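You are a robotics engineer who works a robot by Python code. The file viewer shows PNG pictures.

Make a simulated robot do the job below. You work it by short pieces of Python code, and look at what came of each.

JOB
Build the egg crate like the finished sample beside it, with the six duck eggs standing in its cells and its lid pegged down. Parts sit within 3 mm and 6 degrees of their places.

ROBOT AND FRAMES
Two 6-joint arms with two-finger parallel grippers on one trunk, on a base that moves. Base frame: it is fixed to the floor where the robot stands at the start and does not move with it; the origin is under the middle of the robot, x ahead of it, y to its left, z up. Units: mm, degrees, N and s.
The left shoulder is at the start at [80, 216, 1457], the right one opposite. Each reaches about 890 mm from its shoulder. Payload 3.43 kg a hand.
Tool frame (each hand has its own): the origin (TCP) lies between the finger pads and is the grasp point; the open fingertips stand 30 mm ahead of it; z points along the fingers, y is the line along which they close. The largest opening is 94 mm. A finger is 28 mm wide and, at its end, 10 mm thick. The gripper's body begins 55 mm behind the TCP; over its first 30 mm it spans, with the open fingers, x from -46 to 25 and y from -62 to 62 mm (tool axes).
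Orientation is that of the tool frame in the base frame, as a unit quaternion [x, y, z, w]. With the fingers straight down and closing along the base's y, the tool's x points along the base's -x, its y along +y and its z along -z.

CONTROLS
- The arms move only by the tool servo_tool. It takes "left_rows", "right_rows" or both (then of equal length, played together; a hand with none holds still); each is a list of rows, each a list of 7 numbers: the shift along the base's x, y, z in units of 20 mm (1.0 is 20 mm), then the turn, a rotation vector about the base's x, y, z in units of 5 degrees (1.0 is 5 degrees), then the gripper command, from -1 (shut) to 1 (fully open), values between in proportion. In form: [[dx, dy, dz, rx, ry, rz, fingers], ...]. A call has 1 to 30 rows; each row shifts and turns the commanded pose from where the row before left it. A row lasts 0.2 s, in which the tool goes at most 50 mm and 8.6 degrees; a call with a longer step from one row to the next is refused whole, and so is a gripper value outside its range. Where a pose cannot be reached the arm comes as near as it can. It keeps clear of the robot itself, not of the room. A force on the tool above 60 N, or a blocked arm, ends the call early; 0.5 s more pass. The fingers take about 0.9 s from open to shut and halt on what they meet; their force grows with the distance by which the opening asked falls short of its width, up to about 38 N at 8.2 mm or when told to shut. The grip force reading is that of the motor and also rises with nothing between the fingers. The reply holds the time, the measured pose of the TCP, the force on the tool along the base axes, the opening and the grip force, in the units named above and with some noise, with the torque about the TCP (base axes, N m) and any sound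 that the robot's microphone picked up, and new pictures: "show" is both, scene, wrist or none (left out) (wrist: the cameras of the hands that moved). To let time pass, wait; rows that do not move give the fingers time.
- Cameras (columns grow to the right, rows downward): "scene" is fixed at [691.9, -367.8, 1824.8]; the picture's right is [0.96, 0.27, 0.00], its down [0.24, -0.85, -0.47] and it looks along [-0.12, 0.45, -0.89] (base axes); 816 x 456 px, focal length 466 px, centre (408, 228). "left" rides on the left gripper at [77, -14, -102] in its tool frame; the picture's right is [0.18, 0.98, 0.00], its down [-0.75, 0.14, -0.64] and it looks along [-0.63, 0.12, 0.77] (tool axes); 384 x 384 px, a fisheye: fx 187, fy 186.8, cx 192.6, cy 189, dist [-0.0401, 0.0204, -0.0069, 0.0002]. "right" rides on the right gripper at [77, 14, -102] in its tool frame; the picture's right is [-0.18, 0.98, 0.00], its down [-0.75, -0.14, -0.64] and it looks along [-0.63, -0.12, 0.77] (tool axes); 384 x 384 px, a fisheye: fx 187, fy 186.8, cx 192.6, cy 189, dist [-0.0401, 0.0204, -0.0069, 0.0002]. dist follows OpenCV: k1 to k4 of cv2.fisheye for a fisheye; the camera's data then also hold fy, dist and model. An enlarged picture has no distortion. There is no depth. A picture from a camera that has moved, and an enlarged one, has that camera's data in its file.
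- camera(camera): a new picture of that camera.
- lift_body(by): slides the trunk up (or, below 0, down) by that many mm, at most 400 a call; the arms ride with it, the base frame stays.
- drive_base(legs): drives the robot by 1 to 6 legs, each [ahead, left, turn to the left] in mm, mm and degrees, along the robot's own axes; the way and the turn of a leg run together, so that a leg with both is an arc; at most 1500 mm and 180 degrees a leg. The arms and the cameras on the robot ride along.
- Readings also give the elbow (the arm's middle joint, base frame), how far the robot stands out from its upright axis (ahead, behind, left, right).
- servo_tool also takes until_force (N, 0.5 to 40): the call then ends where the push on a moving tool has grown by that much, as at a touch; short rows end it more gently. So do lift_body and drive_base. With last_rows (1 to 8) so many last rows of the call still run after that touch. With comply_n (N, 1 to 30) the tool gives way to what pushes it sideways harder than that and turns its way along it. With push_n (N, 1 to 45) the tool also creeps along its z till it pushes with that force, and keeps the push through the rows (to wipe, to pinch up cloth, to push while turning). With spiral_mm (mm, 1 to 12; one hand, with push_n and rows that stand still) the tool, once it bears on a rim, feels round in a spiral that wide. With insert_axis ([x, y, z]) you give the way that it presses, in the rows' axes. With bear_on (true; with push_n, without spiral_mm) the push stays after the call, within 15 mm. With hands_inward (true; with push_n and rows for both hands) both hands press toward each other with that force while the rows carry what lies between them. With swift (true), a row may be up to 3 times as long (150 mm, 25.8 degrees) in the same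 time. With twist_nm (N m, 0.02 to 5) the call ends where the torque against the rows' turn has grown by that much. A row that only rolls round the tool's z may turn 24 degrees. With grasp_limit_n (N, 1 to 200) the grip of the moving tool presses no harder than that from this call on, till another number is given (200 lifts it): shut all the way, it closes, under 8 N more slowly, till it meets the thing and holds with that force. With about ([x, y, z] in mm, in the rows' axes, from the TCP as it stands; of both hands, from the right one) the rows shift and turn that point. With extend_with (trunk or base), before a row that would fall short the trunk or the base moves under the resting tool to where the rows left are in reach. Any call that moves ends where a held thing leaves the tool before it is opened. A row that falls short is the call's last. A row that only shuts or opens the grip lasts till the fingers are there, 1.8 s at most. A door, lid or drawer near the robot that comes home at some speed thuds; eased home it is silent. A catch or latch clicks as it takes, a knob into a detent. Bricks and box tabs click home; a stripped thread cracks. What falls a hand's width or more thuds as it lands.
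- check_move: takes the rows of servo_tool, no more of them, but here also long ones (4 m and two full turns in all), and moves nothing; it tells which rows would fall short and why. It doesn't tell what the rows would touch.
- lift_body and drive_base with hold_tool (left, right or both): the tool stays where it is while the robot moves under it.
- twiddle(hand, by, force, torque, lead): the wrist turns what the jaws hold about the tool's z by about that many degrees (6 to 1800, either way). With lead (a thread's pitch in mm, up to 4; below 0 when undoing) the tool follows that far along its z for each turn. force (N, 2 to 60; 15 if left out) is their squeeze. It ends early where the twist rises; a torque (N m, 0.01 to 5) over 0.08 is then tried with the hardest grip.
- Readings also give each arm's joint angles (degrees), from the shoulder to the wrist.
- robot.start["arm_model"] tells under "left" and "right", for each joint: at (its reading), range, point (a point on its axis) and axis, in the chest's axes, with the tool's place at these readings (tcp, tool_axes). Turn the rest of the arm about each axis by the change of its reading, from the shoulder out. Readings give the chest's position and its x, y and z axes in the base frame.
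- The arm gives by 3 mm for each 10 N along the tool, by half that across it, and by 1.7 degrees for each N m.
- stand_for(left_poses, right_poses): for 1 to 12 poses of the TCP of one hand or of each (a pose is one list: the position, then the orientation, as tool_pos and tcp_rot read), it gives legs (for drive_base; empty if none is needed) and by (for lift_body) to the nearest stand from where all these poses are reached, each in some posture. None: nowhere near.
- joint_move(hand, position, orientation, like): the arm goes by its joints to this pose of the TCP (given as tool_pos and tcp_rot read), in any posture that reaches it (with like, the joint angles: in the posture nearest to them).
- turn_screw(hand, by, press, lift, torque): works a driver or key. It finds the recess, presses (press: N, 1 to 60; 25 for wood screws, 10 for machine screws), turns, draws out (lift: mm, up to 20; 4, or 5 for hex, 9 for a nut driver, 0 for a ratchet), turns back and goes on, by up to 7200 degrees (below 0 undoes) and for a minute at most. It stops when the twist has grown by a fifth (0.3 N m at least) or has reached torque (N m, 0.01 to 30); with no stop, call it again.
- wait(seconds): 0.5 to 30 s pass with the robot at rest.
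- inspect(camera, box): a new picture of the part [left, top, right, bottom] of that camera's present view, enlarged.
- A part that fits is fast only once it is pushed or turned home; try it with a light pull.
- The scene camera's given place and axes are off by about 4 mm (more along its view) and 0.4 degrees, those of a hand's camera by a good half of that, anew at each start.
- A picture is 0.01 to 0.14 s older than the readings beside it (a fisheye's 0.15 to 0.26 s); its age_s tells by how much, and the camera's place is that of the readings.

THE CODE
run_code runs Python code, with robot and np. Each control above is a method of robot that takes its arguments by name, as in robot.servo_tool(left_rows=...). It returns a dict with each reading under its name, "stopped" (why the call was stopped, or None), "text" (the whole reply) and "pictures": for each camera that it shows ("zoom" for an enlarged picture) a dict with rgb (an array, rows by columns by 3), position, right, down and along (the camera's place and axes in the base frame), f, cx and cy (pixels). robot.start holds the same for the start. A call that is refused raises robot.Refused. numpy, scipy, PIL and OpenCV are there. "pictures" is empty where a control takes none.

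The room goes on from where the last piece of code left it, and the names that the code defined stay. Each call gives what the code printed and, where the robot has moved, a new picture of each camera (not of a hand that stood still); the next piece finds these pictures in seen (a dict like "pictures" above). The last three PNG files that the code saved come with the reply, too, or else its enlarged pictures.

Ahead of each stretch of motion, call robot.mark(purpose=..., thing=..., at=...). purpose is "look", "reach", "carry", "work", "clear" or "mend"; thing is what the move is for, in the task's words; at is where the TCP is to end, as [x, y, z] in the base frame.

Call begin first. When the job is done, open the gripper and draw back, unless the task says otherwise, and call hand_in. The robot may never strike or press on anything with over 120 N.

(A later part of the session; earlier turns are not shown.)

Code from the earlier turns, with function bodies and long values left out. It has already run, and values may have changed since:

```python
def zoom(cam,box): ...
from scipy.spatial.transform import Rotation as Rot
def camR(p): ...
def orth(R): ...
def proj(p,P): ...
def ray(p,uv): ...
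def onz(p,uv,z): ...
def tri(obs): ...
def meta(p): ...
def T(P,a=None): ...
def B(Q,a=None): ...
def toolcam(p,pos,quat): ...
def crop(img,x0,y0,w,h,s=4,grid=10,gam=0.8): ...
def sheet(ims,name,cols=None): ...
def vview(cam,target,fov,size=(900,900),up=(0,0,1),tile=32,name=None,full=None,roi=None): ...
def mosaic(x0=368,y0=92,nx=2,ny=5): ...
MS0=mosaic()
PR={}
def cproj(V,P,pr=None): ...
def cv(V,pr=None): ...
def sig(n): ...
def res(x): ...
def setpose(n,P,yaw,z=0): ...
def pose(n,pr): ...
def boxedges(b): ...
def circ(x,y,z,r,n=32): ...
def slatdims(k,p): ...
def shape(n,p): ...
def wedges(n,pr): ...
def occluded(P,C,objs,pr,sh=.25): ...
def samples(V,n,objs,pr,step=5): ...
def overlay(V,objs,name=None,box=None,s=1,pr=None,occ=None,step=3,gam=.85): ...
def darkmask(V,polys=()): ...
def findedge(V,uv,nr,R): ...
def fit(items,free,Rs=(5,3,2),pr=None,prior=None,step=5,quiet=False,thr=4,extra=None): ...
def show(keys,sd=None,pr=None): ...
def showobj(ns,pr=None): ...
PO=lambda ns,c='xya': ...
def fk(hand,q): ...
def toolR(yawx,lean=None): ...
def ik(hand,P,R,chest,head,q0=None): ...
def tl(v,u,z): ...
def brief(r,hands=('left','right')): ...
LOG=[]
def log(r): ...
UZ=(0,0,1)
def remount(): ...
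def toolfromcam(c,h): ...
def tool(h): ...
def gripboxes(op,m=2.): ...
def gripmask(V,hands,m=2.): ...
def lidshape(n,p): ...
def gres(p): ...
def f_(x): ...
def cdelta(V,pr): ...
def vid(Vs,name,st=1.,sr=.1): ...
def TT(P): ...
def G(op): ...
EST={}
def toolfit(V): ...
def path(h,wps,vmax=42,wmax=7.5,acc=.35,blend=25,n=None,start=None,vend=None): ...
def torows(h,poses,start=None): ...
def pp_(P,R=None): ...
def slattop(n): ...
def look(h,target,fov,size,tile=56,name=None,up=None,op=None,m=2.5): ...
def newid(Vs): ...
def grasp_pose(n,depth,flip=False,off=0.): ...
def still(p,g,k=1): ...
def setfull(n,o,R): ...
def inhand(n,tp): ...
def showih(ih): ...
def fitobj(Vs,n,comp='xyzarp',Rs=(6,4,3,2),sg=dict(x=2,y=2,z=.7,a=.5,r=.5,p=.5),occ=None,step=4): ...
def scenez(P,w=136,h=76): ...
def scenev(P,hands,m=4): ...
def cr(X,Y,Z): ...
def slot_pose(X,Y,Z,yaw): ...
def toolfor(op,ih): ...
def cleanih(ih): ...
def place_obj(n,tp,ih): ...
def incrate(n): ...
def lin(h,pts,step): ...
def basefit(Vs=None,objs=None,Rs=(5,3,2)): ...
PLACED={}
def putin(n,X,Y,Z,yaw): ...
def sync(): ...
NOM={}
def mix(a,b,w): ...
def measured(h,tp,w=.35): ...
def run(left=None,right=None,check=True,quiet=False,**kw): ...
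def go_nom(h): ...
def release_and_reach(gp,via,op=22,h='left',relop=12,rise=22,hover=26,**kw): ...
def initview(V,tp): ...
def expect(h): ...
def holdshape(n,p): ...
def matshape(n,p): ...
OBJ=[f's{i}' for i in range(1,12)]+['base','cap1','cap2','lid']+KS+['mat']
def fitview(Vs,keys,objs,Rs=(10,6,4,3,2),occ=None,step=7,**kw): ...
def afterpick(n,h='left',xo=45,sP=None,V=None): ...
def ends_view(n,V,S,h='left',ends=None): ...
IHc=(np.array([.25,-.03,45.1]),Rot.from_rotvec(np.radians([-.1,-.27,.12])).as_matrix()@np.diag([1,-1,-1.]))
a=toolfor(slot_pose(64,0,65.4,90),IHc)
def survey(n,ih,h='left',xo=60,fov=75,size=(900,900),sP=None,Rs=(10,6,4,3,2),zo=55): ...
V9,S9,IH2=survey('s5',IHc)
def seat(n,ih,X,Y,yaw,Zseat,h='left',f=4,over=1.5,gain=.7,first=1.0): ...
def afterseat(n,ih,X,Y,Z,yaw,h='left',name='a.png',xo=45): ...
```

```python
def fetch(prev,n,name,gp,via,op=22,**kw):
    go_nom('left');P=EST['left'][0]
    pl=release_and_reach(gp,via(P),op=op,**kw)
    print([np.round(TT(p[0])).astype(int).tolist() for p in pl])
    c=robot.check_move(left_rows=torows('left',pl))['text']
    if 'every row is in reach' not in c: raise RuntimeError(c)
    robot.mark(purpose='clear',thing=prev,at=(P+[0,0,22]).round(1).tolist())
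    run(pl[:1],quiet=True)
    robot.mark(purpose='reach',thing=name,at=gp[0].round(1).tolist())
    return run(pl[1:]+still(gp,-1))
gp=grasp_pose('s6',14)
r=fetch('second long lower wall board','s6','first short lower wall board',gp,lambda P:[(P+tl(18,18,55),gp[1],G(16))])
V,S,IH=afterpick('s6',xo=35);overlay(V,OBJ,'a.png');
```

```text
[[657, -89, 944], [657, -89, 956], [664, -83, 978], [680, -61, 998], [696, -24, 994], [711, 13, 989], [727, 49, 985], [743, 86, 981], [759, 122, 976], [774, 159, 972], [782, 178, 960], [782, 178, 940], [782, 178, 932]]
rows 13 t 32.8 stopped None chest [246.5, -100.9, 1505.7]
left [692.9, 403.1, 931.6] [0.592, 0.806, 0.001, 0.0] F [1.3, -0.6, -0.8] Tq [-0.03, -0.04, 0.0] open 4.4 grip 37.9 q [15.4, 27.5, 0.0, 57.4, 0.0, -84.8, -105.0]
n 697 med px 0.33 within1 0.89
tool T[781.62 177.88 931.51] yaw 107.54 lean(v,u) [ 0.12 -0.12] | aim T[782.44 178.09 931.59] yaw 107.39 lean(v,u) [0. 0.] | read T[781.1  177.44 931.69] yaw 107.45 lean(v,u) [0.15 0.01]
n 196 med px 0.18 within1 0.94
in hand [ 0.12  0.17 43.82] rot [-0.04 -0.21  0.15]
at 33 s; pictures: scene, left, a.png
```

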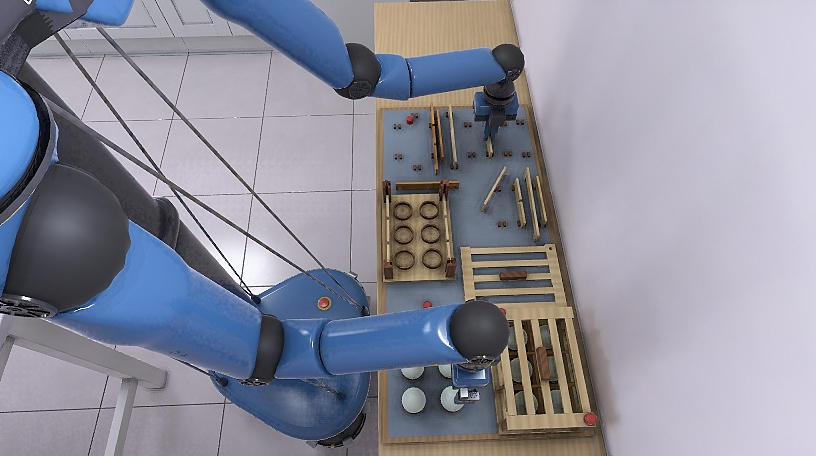

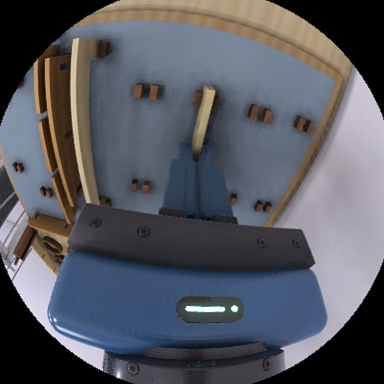

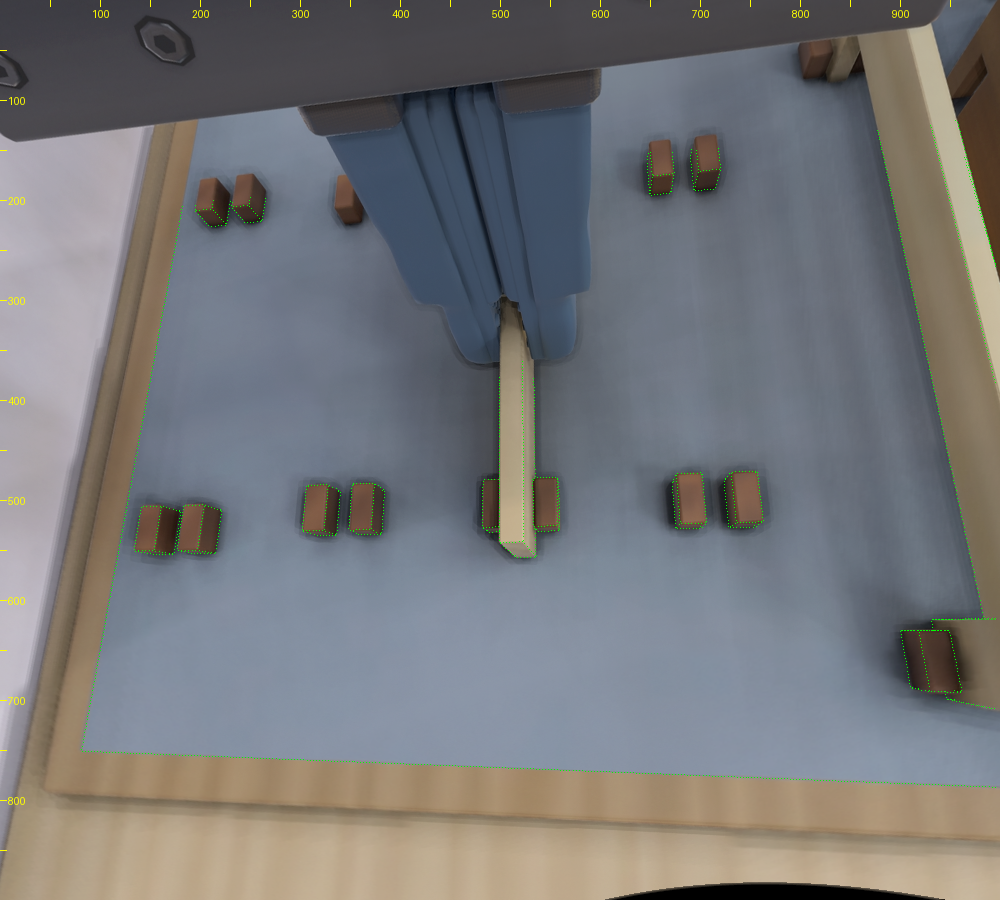

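```python
def carry(n,name,ih,X,Y,yaw,Z,via,h='left',vmax=38,blend=16,settle=3):
    go_nom(h);P0,R0=EST[h];hp=toolfor(slot_pose(X,Y,Z,yaw),ih)
    pl=path(h,via(P0,R0,hp)+[(hp[0],hp[1],-1)],blend=blend,vmax=vmax)
    print([np.round(TT(p[0])).astype(int).tolist() for p in pl])
    robot.mark(purpose='carry',thing=name,at=hp[0].round(1).tolist())
    return run(**{h:pl+still(hp,-1,settle)})
def rmix(R0,R1,w): return mix((np.zeros(3),R0),(np.zeros(3),R1),w)[1]
r=carry('s6','first short lower wall board',IH,.3,94,180,66.5,lambda P,R,hp:[(P+[0,0,40],R,-1),(P+tl(-35,-35,95),rmix(R,hp[1],.2),-1),(hp[0]+tl(4,2,22),hp[1],-1)])
V,S,IH2=survey('s6',IH,xo=45,sP=cr(10,94,60));incrate('s6');overlay(V,OBJ,'a.png');ends_view('s6',V,S)
```

```text
[[782, 178, 942], [782, 178, 964], [771, 167, 989], [757, 153, 1010], [743, 140, 1027], [729, 126, 1027], [714, 113, 1028], [699, 99, 1028], [684, 85, 1029], [670, 72, 1029], [655, 58, 1030], [640, 45, 1030], [625, 31, 1031], [611, 18, 1031], [600, 8, 1031], [596, 5, 1017], [594, 4, 1010]]
rows 20 t 37.0 stopped None chest [246.2, -101.0, 1505.7]
left [566.4, 181.9, 1009.1] [-0.151, 0.988, -0.001, -0.003] F [-0.3, 0.1, -0.5] Tq [-0.04, 0.01, -0.02] open 3.9 grip 38.3 q [-6.9, -5.7, 0.0, 115.5, 0.1, -110.2, 7.3]
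n 1481 med px 0.61 within1 0.68
tool T[ 593.84    4.57 1009.76] yaw 197.53 lean(v,u) [0.05 0.25] | aim T[ 594.23    4.35 1009.91] yaw 197.58 lean(v,u) [-0.01  0.13] | read T[ 593.69    3.84 1010.29] yaw 197.54 lean(v,u) [-0.06  0.44]
pred s6 ends [-59.15  94.32  66.47] [58.8  94.23 66.23] mid [-0.17 94.27 66.35] yaw,pitch,roll [179.96  -0.12  -0.06]
scene s6 ends [-58.86  94.08  66.47] [59.09 94.01 66.23] mid [ 0.12 94.04 66.35] yaw,pitch,roll [179.97  -0.12  -0.06]
hand  s6 ends [-59.17  94.17  66.47] [58.78 94.12 66.23] mid [-0.2  94.15 66.35] yaw,pitch,roll [179.98  -0.12  -0.06]
in hand [ 0.05  0.01 43.82] rot [-0.01 -0.13  0.13]
s6 ends [-59.08  94.14  66.47] [58.87 94.09 66.23] mid [-0.1  94.11 66.35] yaw,pitch,roll [179.97  -0.12  -0.06]
at 37 s; pictures: scene, left, a.png, b.png
```

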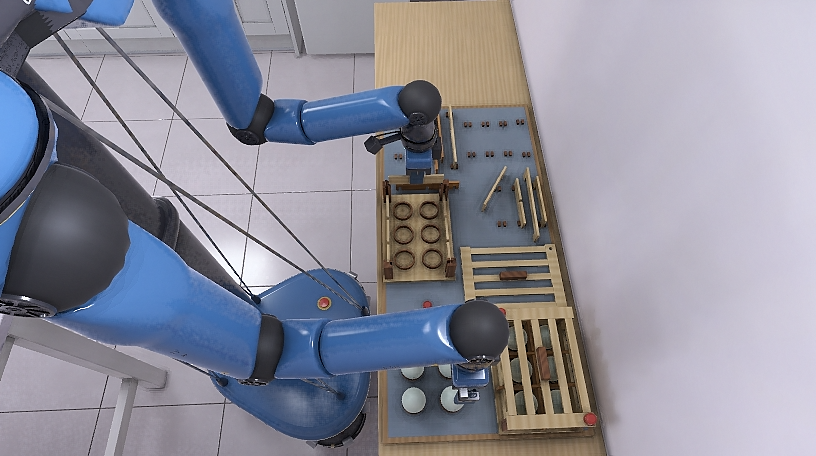

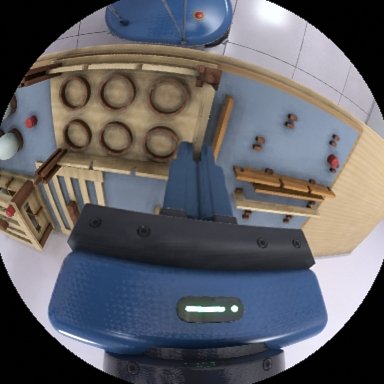

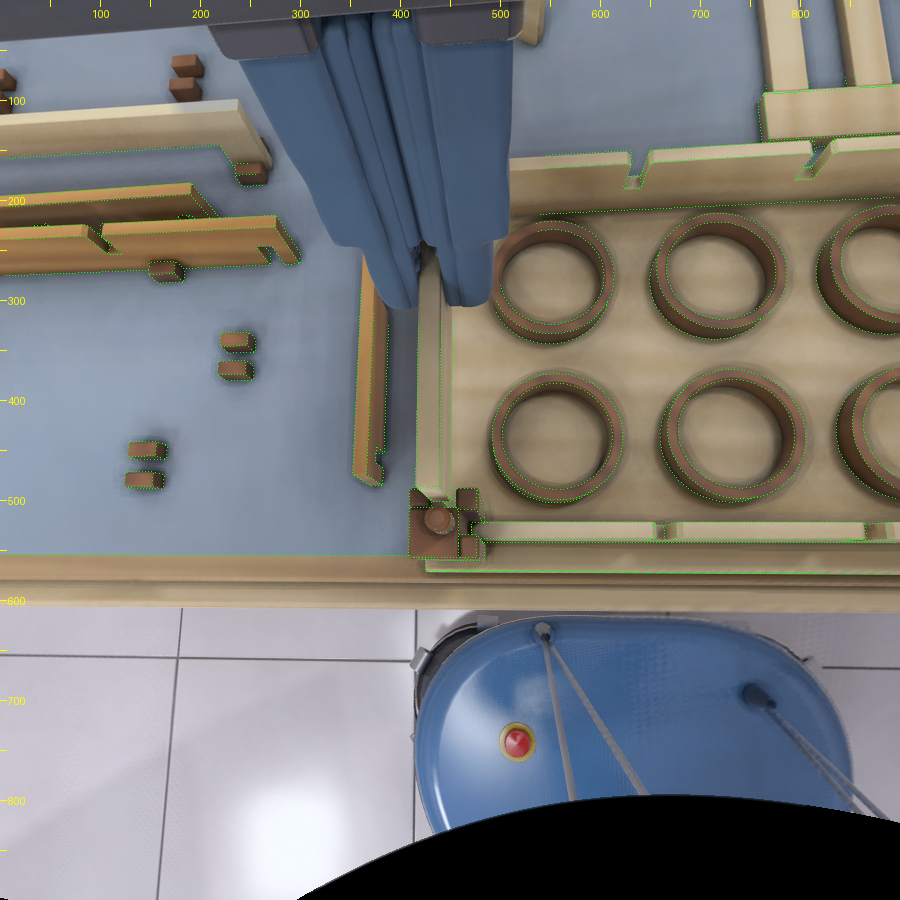

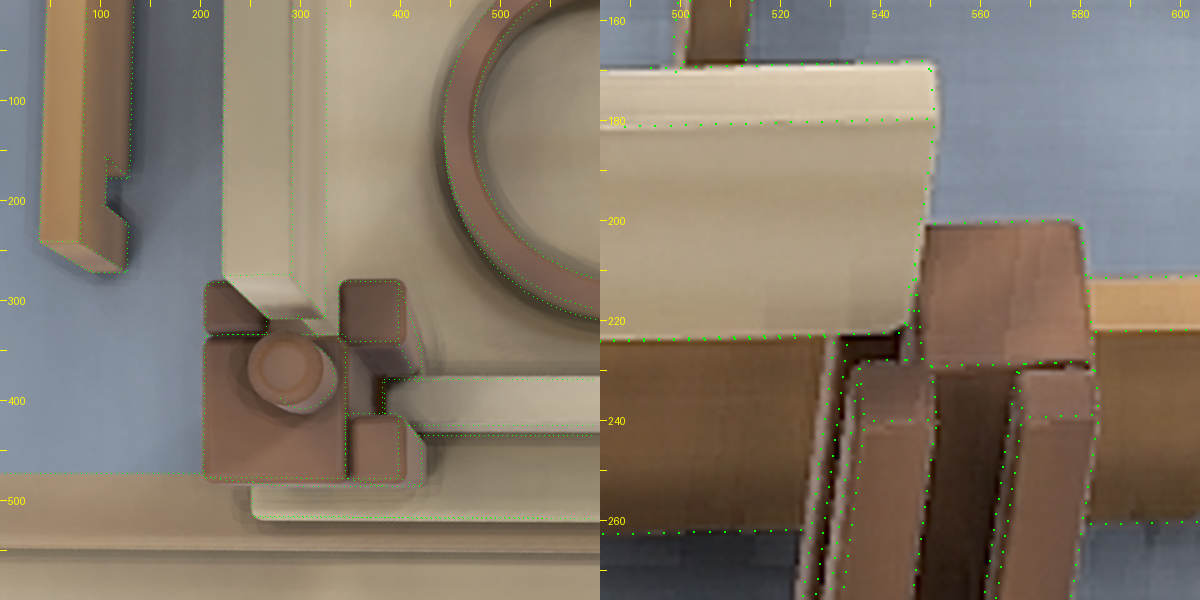

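```python
PR.update(dp=5.1,cx1=72.8,cy1=102.8)
robot.mark(purpose='carry',thing='first short lower wall board',at=toolfor(slot_pose(0,94,0,180),IH2)[0].round(1).tolist())
got=seat('s6',IH2,0,94,180,0)
V=afterseat('s6',IH2,0,94,0,180,xo=35)
```

```text
rows 15 t 40.8 stopped stopped in row 15 (left hand): the force on the tool changed by as much as was asked; the commanded pose now lies on the row's line, as far along as the tool got chest [246.1, -101.1, 1505.6]
left [566.8, 181.7, 943.4] [-0.151, 0.989, 0.0, 0.0] F [0.8, 0.5, 1.7] Tq [-0.02, 0.07, -0.02] open 3.9 grip 37.6 q [-7.0, -7.1, 0.0, 104.9, 0.0, -97.8, 7.4]
bottom now at -0.8 wanted 0
n 2435 med px 0.34 within1 0.92
base moved [0.2  0.09] -0.08 sd [0.01 0.02 0.01]
n 1091 med px 0.52 within1 0.69
tool T[594.93   4.14 943.09] yaw 197.47 lean(v,u) [-0.    0.05] | aim T[593.9    4.48 942.63] yaw 197.55 lean(v,u) [0.02 0.19] | read T[594.     3.54 943.16] yaw 197.40 lean(v,u) [-0.02  0.02]
s6 ends [-58.18  93.56  -0.41] [59.78 93.54 -0.24] mid [ 0.8  93.55 -0.33] yaw,pitch,roll [179.99   0.08  -0.01]
at 41 s; pictures: scene, left, a.png
```

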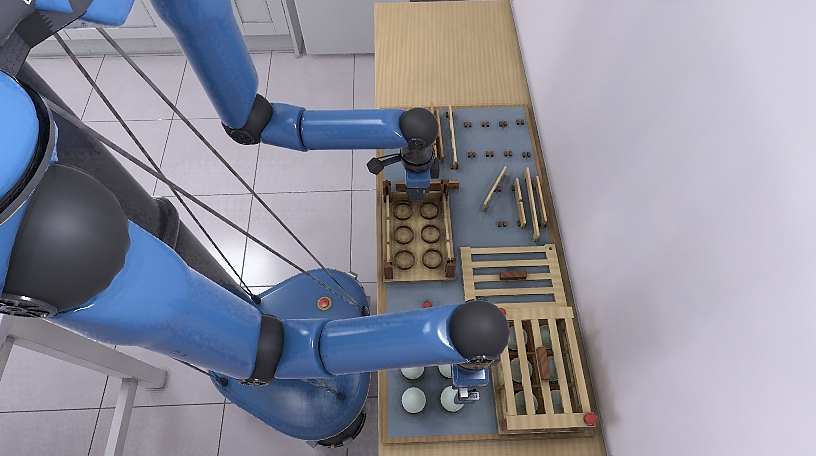

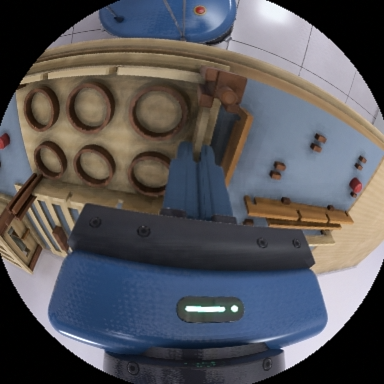

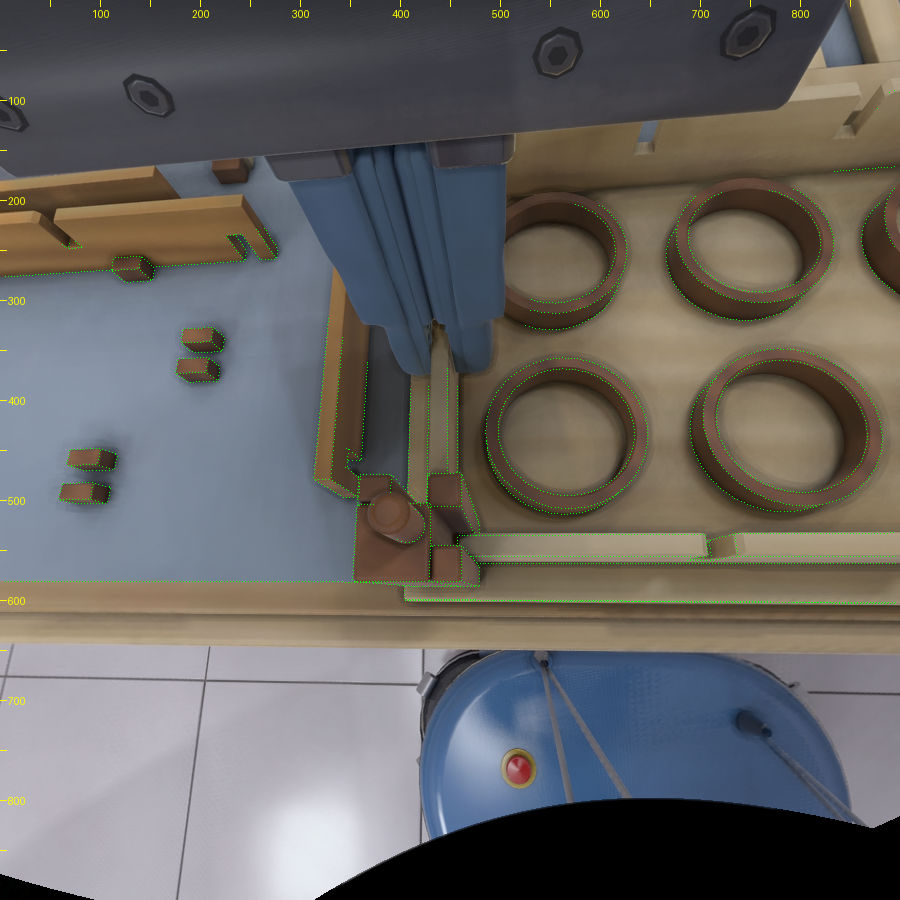

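```python
gp=grasp_pose('s9',13)
r=fetch('first short lower wall board','s9','second short lower wall board',gp,lambda P:[(P+tl(8,-2,72),EST['left'][1],G(14)),(P+tl(110,-10,70),rmix(EST['left'][1],gp[1],.5),G(14))],op=14,hover=34)
V,S,IH=afterpick('s9',xo=35);overlay(V,OBJ,'a.png');
```

```text
[[594, 4, 943], [594, 4, 954], [597, 4, 980], [604, 2, 1014], [620, 1, 1015], [637, 0, 1014], [653, -2, 1014], [670, -3, 1014], [686, -4, 1013], [702, -6, 1013], [722, -7, 1008], [743, -9, 1003], [764, -11, 997], [784, -13, 992], [805, -14, 986], [825, -16, 980], [832, -17, 961], [832, -17, 941], [832, -17, 933]]
rows 19 t 46.2 stopped None chest [246.4, -101.0, 1505.7]
left [800.3, 232.9, 933.3] [0.591, 0.807, -0.002, -0.001] F [-0.2, 0.5, -0.5] Tq [0.0, -0.01, 0.03] open 4.0 grip 37.9 q [-6.0, 36.9, 0.0, 41.5, 0.0, -78.6, -83.5]
n 749 med px 0.33 within1 0.87
tool T[832.5  -17.04 933.03] yaw 107.57 lean(v,u) [0.18 0.21] | aim T[832.29 -16.86 932.59] yaw 107.36 lean(v,u) [0. 0.] | read T[830.74 -17.61 933.6 ] yaw 107.42 lean(v,u) [0.09 0.28]
n 216 med px 0.15 within1 0.94
in hand [-0.03 -0.07 45.38] rot [ 0.5  -0.23  0.1 ]
at 46 s; pictures: scene, left, a.png
```

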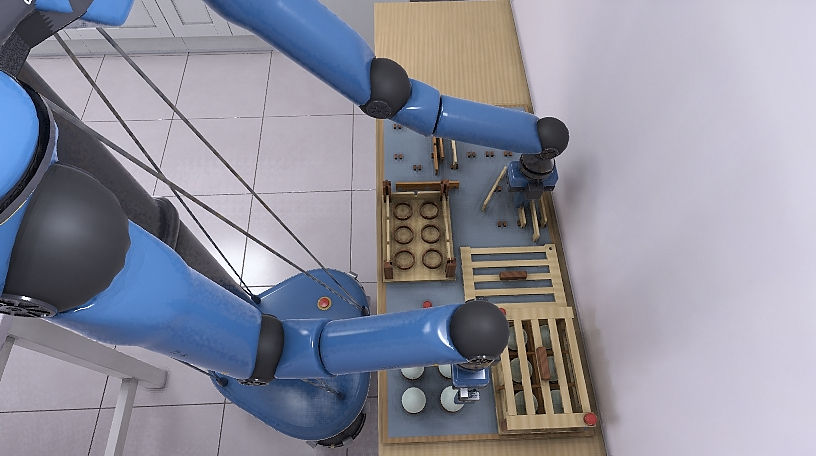

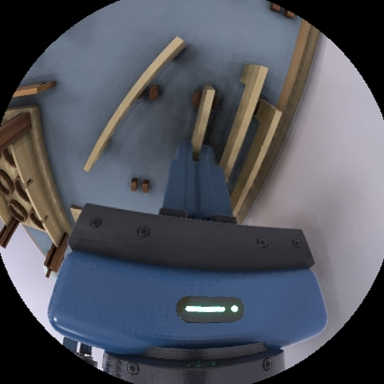

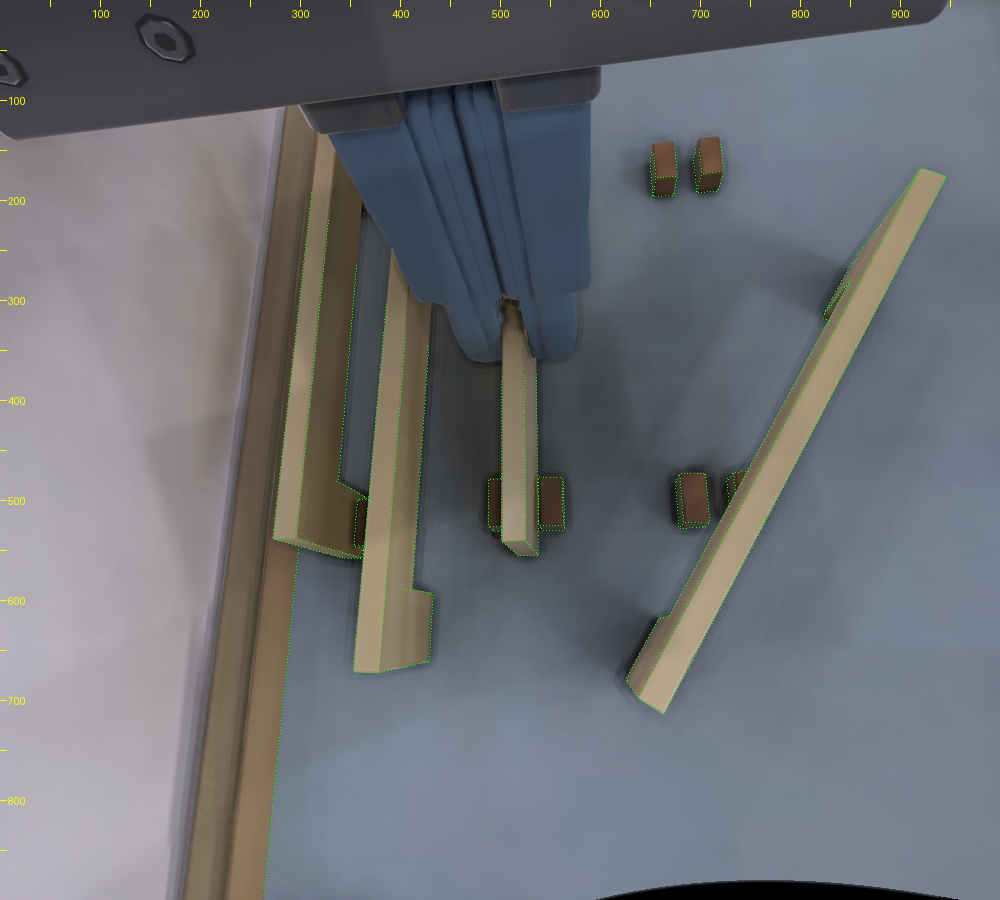

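```python
VWALL=V
print('table back edge',[TT(onz(cv(V),[(172,890),(283,108)],zz)).round(1).tolist() for zz in(878,882)],[TT(onz(cv(MS0),[(970,0),(1100,520),(1404,2040)],zz)).round(1).tolist() for zz in(878,882)])
r=carry('s9','second short lower wall board',IH,-.3,-94,180,66.5,lambda P,R,hp:[(P+[0,0,48],R,-1),(P+tl(-50,-35,98),rmix(R,hp[1],.2),-1),(hp[0]+tl(-2,2,22),hp[1],-1)])
V,S,IH2=survey('s9',IH,xo=45,sP=cr(10,-94,60));incrate('s9');overlay(V,OBJ,'a.png');ends_view('s9',V,S)
```

```text
table back edge [[[920.9, 120.6, 878.0], [919.4, -117.3, 878.0]], [[918.2, 119.0, 882.0], [916.8, -112.8, 882.0]]] [[[918.1, 344.1, 878.0], [926.5, 63.6, 878.0], [919.8, -500.1, 878.0]], [[916.6, 340.3, 882.0], [924.9, 61.0, 882.0], [918.3, -500.3, 882.0]]]
[[832, -17, 943], [832, -17, 966], [821, -25, 992], [801, -39, 1012], [781, -53, 1030], [761, -66, 1031], [742, -79, 1031], [723, -92, 1032], [704, -105, 1032], [685, -118, 1032], [666, -131, 1032], [646, -144, 1033], [627, -157, 1033], [608, -170, 1033], [594, -180, 1032], [593, -183, 1019], [594, -183, 1011]]
rows 20 t 50.3 stopped None chest [246.0, -101.2, 1505.7]
left [621.2, 3.0, 1011.8] [-0.152, 0.988, 0.001, -0.001] F [-0.5, 0.9, -0.4] Tq [0.02, 0.01, 0.01] open 4.0 grip 38.0 q [-36.1, 5.3, 0.0, 103.6, 0.1, -109.0, 36.7]
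n 1495 med px 0.56 within1 0.81
tool T[ 593.38 -183.5  1010.7 ] yaw 197.71 lean(v,u) [0.08 0.  ] | aim T[ 593.62 -183.46 1011.47] yaw 197.45 lean(v,u) [0.15 0.14] | read T[ 592.03 -184.54 1013.01] yaw 197.65 lean(v,u) [-0.05  0.05]
pred s9 ends [-59.41 -94.38  65.59] [ 58.54 -93.83  65.86] mid [ -0.43 -94.11  65.73] yaw,pitch,roll [-179.73    0.13    0.07]
scene s9 ends [-59.41 -94.34  65.59] [ 58.54 -93.73  65.86] mid [ -0.44 -94.04  65.73] yaw,pitch,roll [-179.7     0.13    0.07]
hand  s9 ends [-59.39 -94.4   65.59] [ 58.56 -93.77  65.86] mid [ -0.41 -94.09  65.73] yaw,pitch,roll [-179.69    0.13    0.07]
in hand [-0.04 -0.03 45.38] rot [ 0.15 -0.14  0.06]
s9 ends [-59.4  -94.39  65.59] [ 58.56 -93.76  65.86] mid [ -0.42 -94.07  65.73] yaw,pitch,roll [-179.7     0.13    0.07]
at 50 s; pictures: scene, left, a.png, b.png
```

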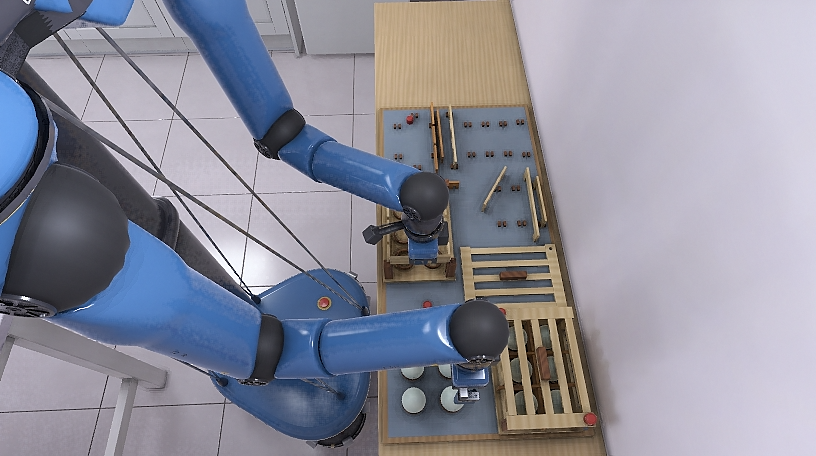

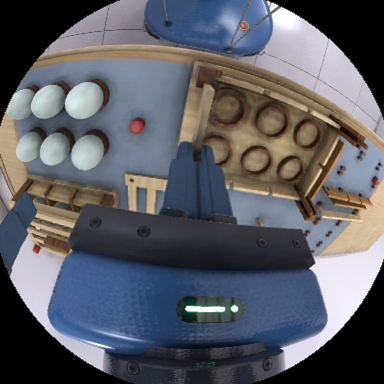

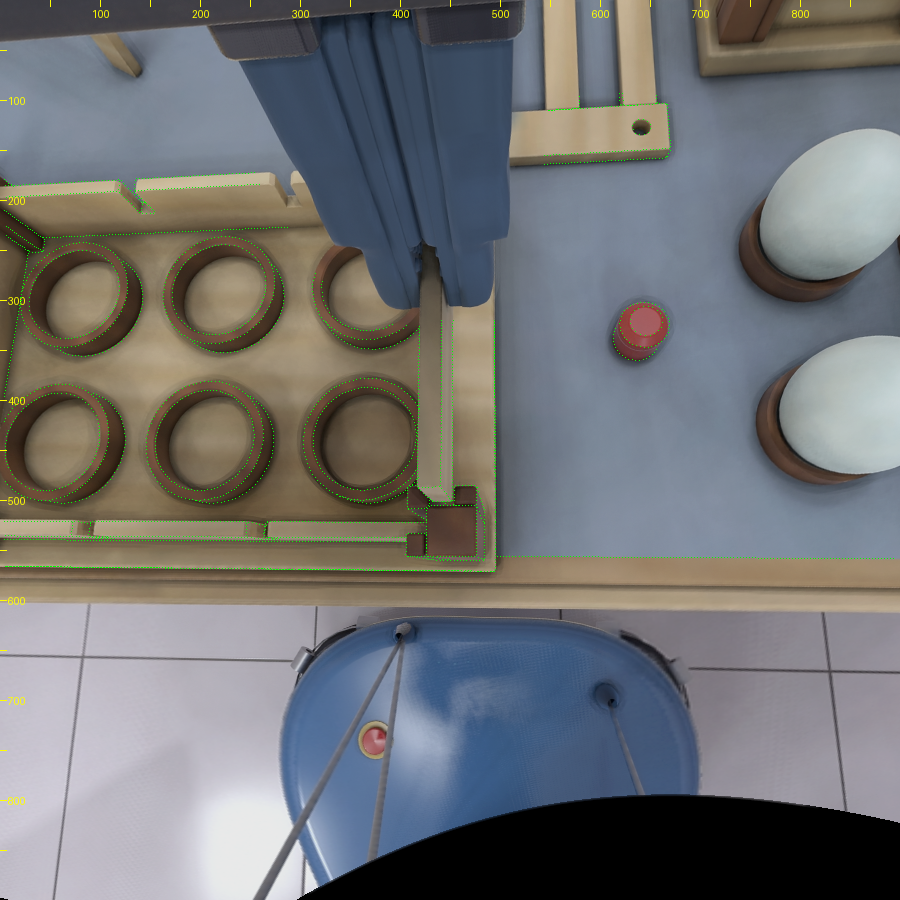

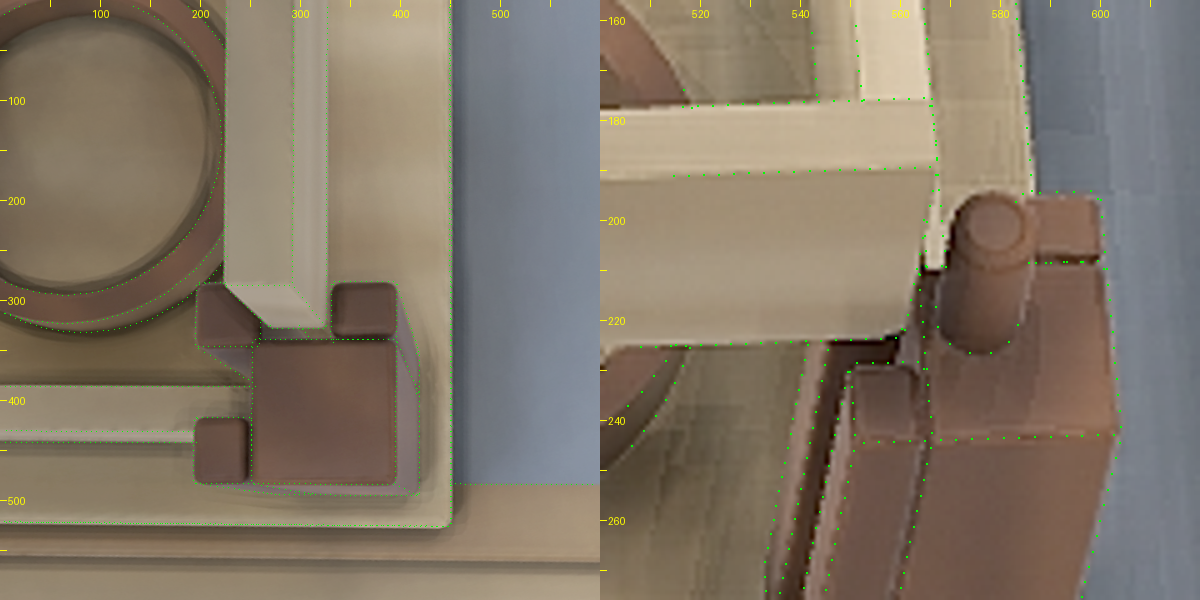

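```python
VEGG=look('left',tl(610,-340,915),50,(900,800),tile=36,up=UZ);VEGG['id']=V['id']
robot.mark(purpose='carry',thing='second short lower wall board',at=toolfor(slot_pose(0,-94,0,180),IH2)[0].round(1).tolist())
got=seat('s9',IH2,0,-94,180,0,first=.5)
V=afterseat('s9',IH2,0,-94,0,180,xo=35)
VEGG2=look('left',tl(610,-330,915),50,(900,800),tile=36,up=UZ,name='b.png');VEGG2['id']=V['id']
```

```text
rows 15 t 54.2 stopped stopped in row 15 (left hand): the force on the tool changed by as much as was asked; the commanded pose now lies on the row's line, as far along as the tool got chest [246.1, -101.1, 1505.6]
left [622.9, 1.9, 946.1] [-0.149, 0.989, 0.0, 0.001] F [-0.9, -0.3, 0.9] Tq [0.04, -0.01, 0.02] open 4.0 grip 37.7 q [-36.0, 4.3, 0.0, 92.8, 0.0, -97.2, 36.2]
bottom now at -1.9 wanted 0
n 662 med px 0.59 within1 0.78
base moved [-0.01 -0.11] 0.1 sd [0.05 0.05 0.03]
n 956 med px 0.65 within1 0.68
tool T[ 594.85 -183.73  944.75] yaw 197.29 lean(v,u) [-0.01  0.05] | aim T[ 593.85 -183.46  943.47] yaw 197.50 lean(v,u) [0.11 0.07] | read T[ 593.09 -184.67  945.42] yaw 197.05 lean(v,u) [0.02 0.05]
s9 ends [-58.12 -94.03  -0.32] [ 59.83 -94.49  -0.13] mid [  0.86 -94.26  -0.23] yaw,pitch,roll [179.78   0.09   0.16]
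at 54 s; pictures: scene, left, a.png, b.png
```

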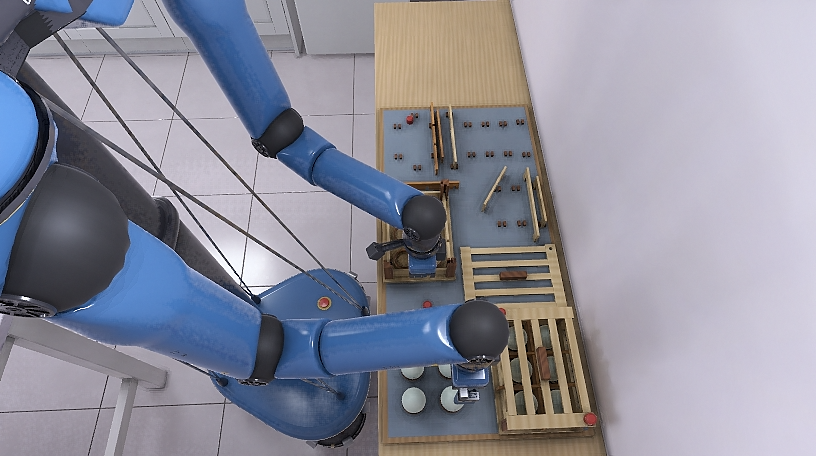

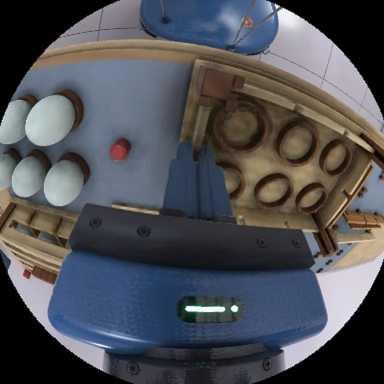

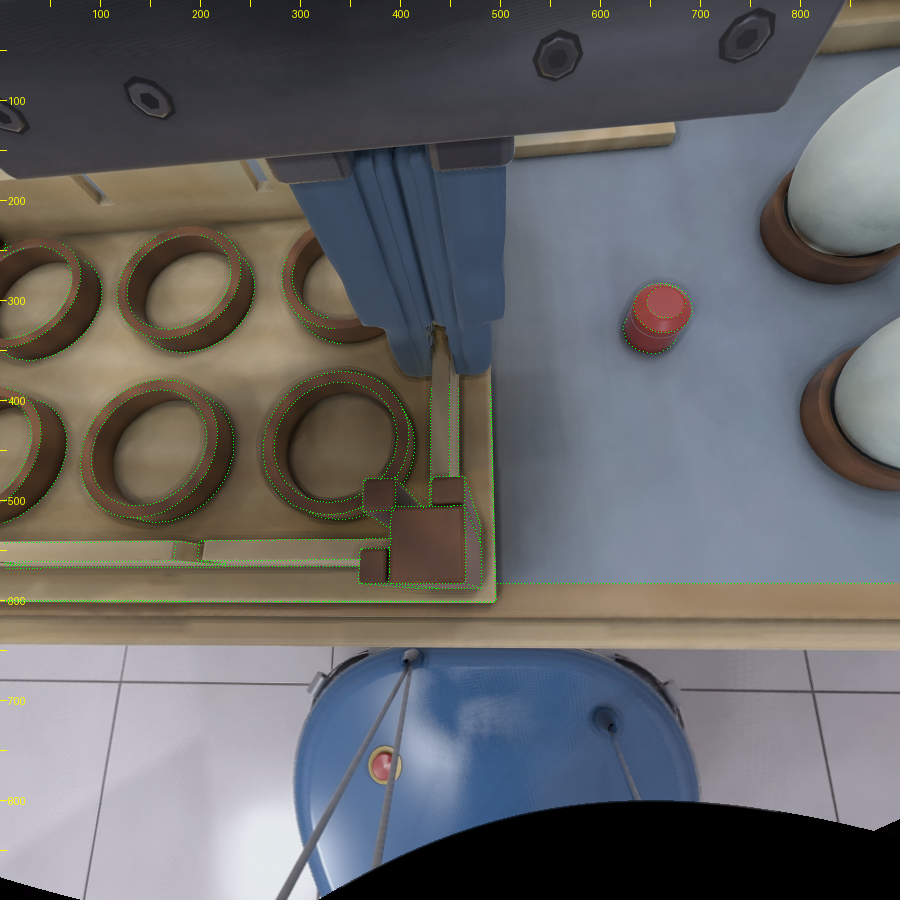

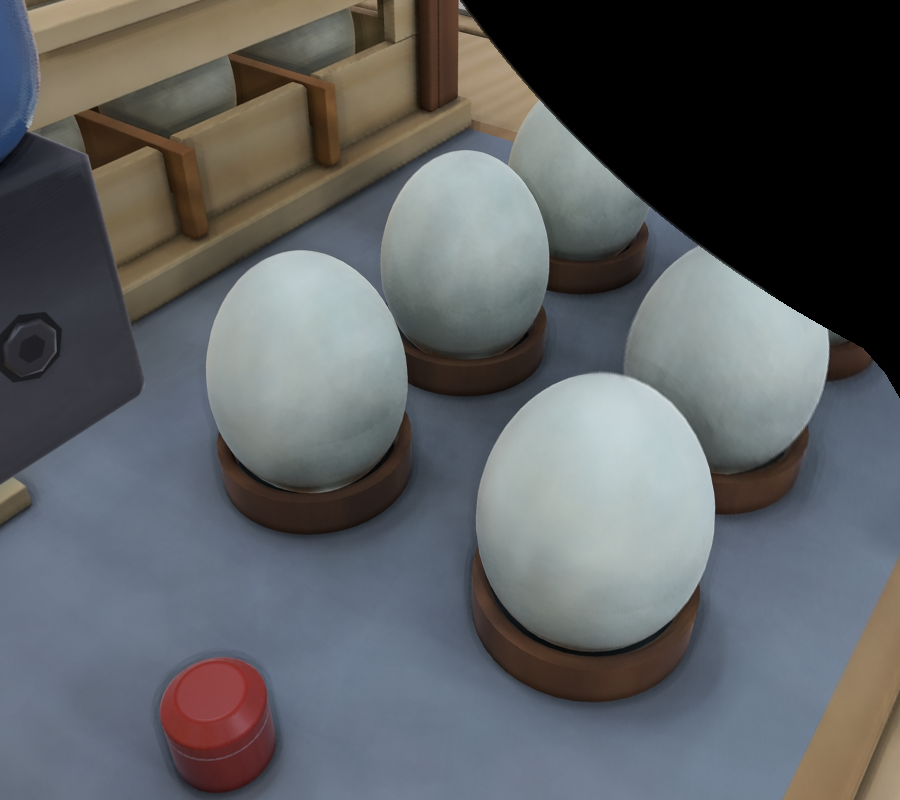

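```python
gp=grasp_pose('s2',7,off=-86.5);print(pp_(gp))
r=fetch('second short lower wall board','s2','long divider',gp,lambda P:[(P+tl(3,15,65),EST['left'][1],G(14)),(tl(640,55,1006),rmix(EST['left'][1],gp[1],.9),G(16))],op=16,hover=28)
V,S,IH=afterpick('s2',xo=60,sP=slattop('s2')+tl(0,-40,0));overlay(V,OBJ,'a.png');overlay(S,OBJ,'b.png');
```

```text
T[647.54  91.67 938.59] yaw 107.39 lean(v,u) [0. 0.]
[[594, -184, 945], [594, -184, 956], [595, -179, 980], [598, -165, 1010], [602, -145, 1009], [605, -126, 1009], [609, -106, 1009], [613, -86, 1008], [617, -67, 1008], [620, -47, 1008], [624, -27, 1007], [628, -8, 1007], [632, 12, 1007], [636, 31, 1006], [639, 51, 1006], [645, 78, 989], [648, 92, 966], [648, 92, 947], [648, 92, 939]]
rows 19 t 59.5 stopped None chest [246.2, -101.1, 1505.7]
left [590.6, 280.9, 938.5] [0.592, 0.806, 0.001, -0.001] F [-0.5, -0.4, -0.3] Tq [-0.02, 0.01, 0.0] open 4.4 grip 37.9 q [7.9, 1.2, 0.0, 95.5, 0.0, -96.6, -97.5]
n 1072 med px 0.36 within1 0.88
tool T[647.55  92.01 939.45] yaw 107.54 lean(v,u) [ 0.16 -0.15] | aim T[647.54  91.67 938.59] yaw 107.39 lean(v,u) [0. 0.] | read T[646.45  90.24 939.  ] yaw 107.44 lean(v,u) [ 0.1  -0.16]
n 411 med px 0.26 within1 0.92
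in hand [85.74  0.16 52.47] rot [ 0.54 -0.41  0.21]
at 60 s; pictures: scene, left, a.png, b.png
```

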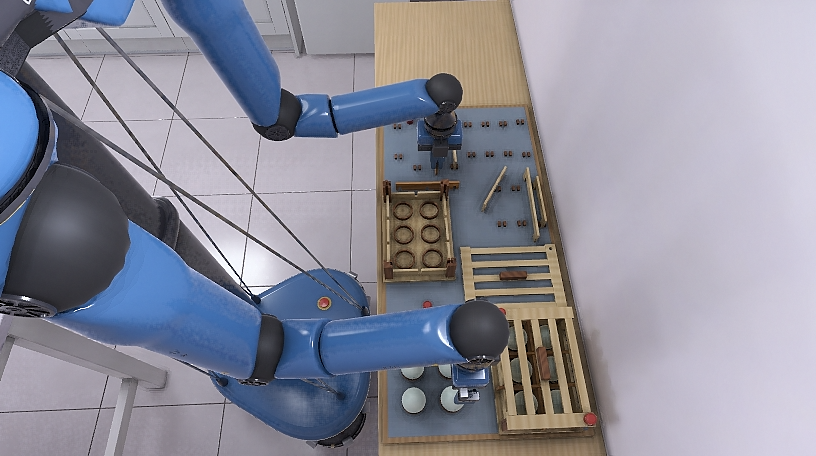

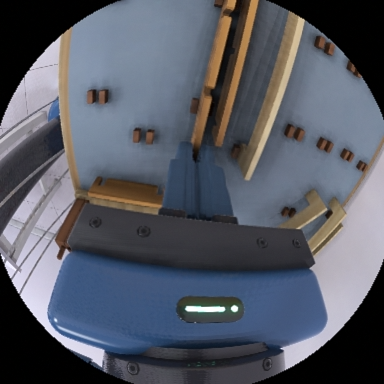

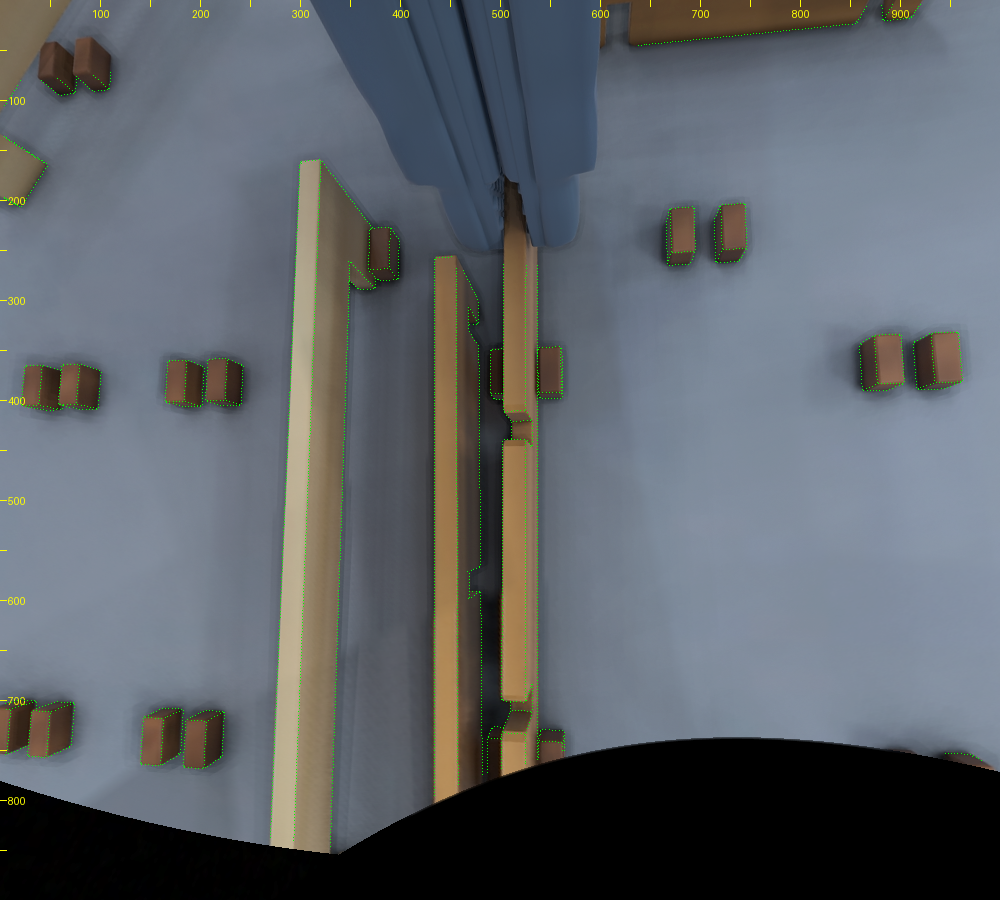

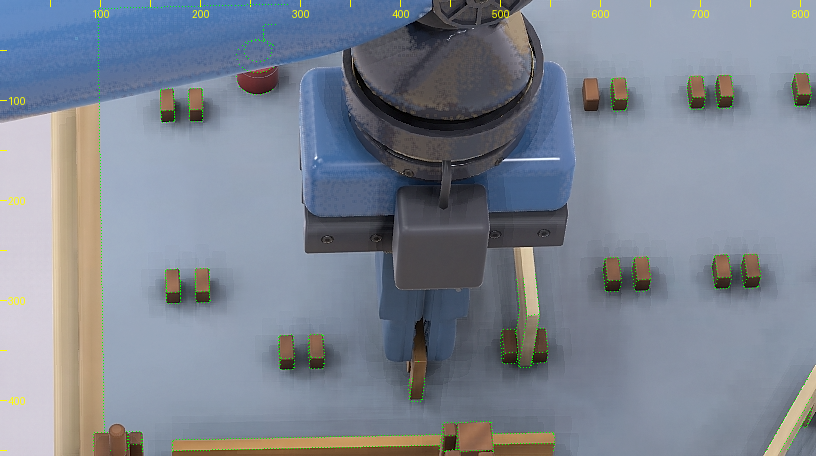

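```python
IH=(np.array([85.8,.12,52.1]),Rot.from_rotvec(np.radians([.1,-.18,.15])).as_matrix()@np.diag([1,-1,-1.]))
go_nom('left');P0,R0=EST['left'];hp=toolfor(slot_pose(0,0,31,90),IH)
robot.mark(purpose='carry',thing='long divider',at=hp[0].round(1).tolist())
up=(P0+[0,0,46],R0)
r=run(path('left',[(*up,-1)],vmax=25))
tp=EST['left'];V=look('left',tp[0]+tp[1]@[60,0,35],80,(800,1000),tile=54);k=newid([V]);initview(V,expect('left'));place_obj('s2',toolfit(V),IH)
fitview([V],k,[o for o in OBJ if o!='s2']);tp=toolfit(V);print(pp_(tp));place_obj('s2',tp,IH)
sd=fitobj([V],'s2',sg=dict(x=.7,y=.7,z=3,a=.5,r=.3,p=2));showih(inhand('s2',tp));show(sd,sd);overlay(V,OBJ,'a.png');
```

```text
rows 5 t 60.9 stopped None chest [246.3, -101.1, 1505.7]
left [592.1, 280.3, 986.0] [0.591, 0.806, 0.001, -0.001] F [-0.1, 0.1, 0.6] Tq [0.0, 0.02, 0.0] open 4.6 grip 37.9 q [7.8, 1.8, 0.0, 103.1, 0.0, -104.8, -97.4]
n 1100 med px 0.25 within1 0.92
T[647.6   91.16 984.24] yaw 107.56 lean(v,u) [ 0.06 -0.12]
n 329 med px 0.21 within1 0.95
in hand [85.74  0.06 52.8 ] rot [ 0.4  -0.37  0.04]
s2.x=564.94±0.08  s2.y=362.60±0.19  s2.z=43.94±0.34  s2.a=107.52±0.08  s2.r=0.28±0.16  s2.p=0.32±0.56
at 61 s; pictures: scene, left, a.png
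```

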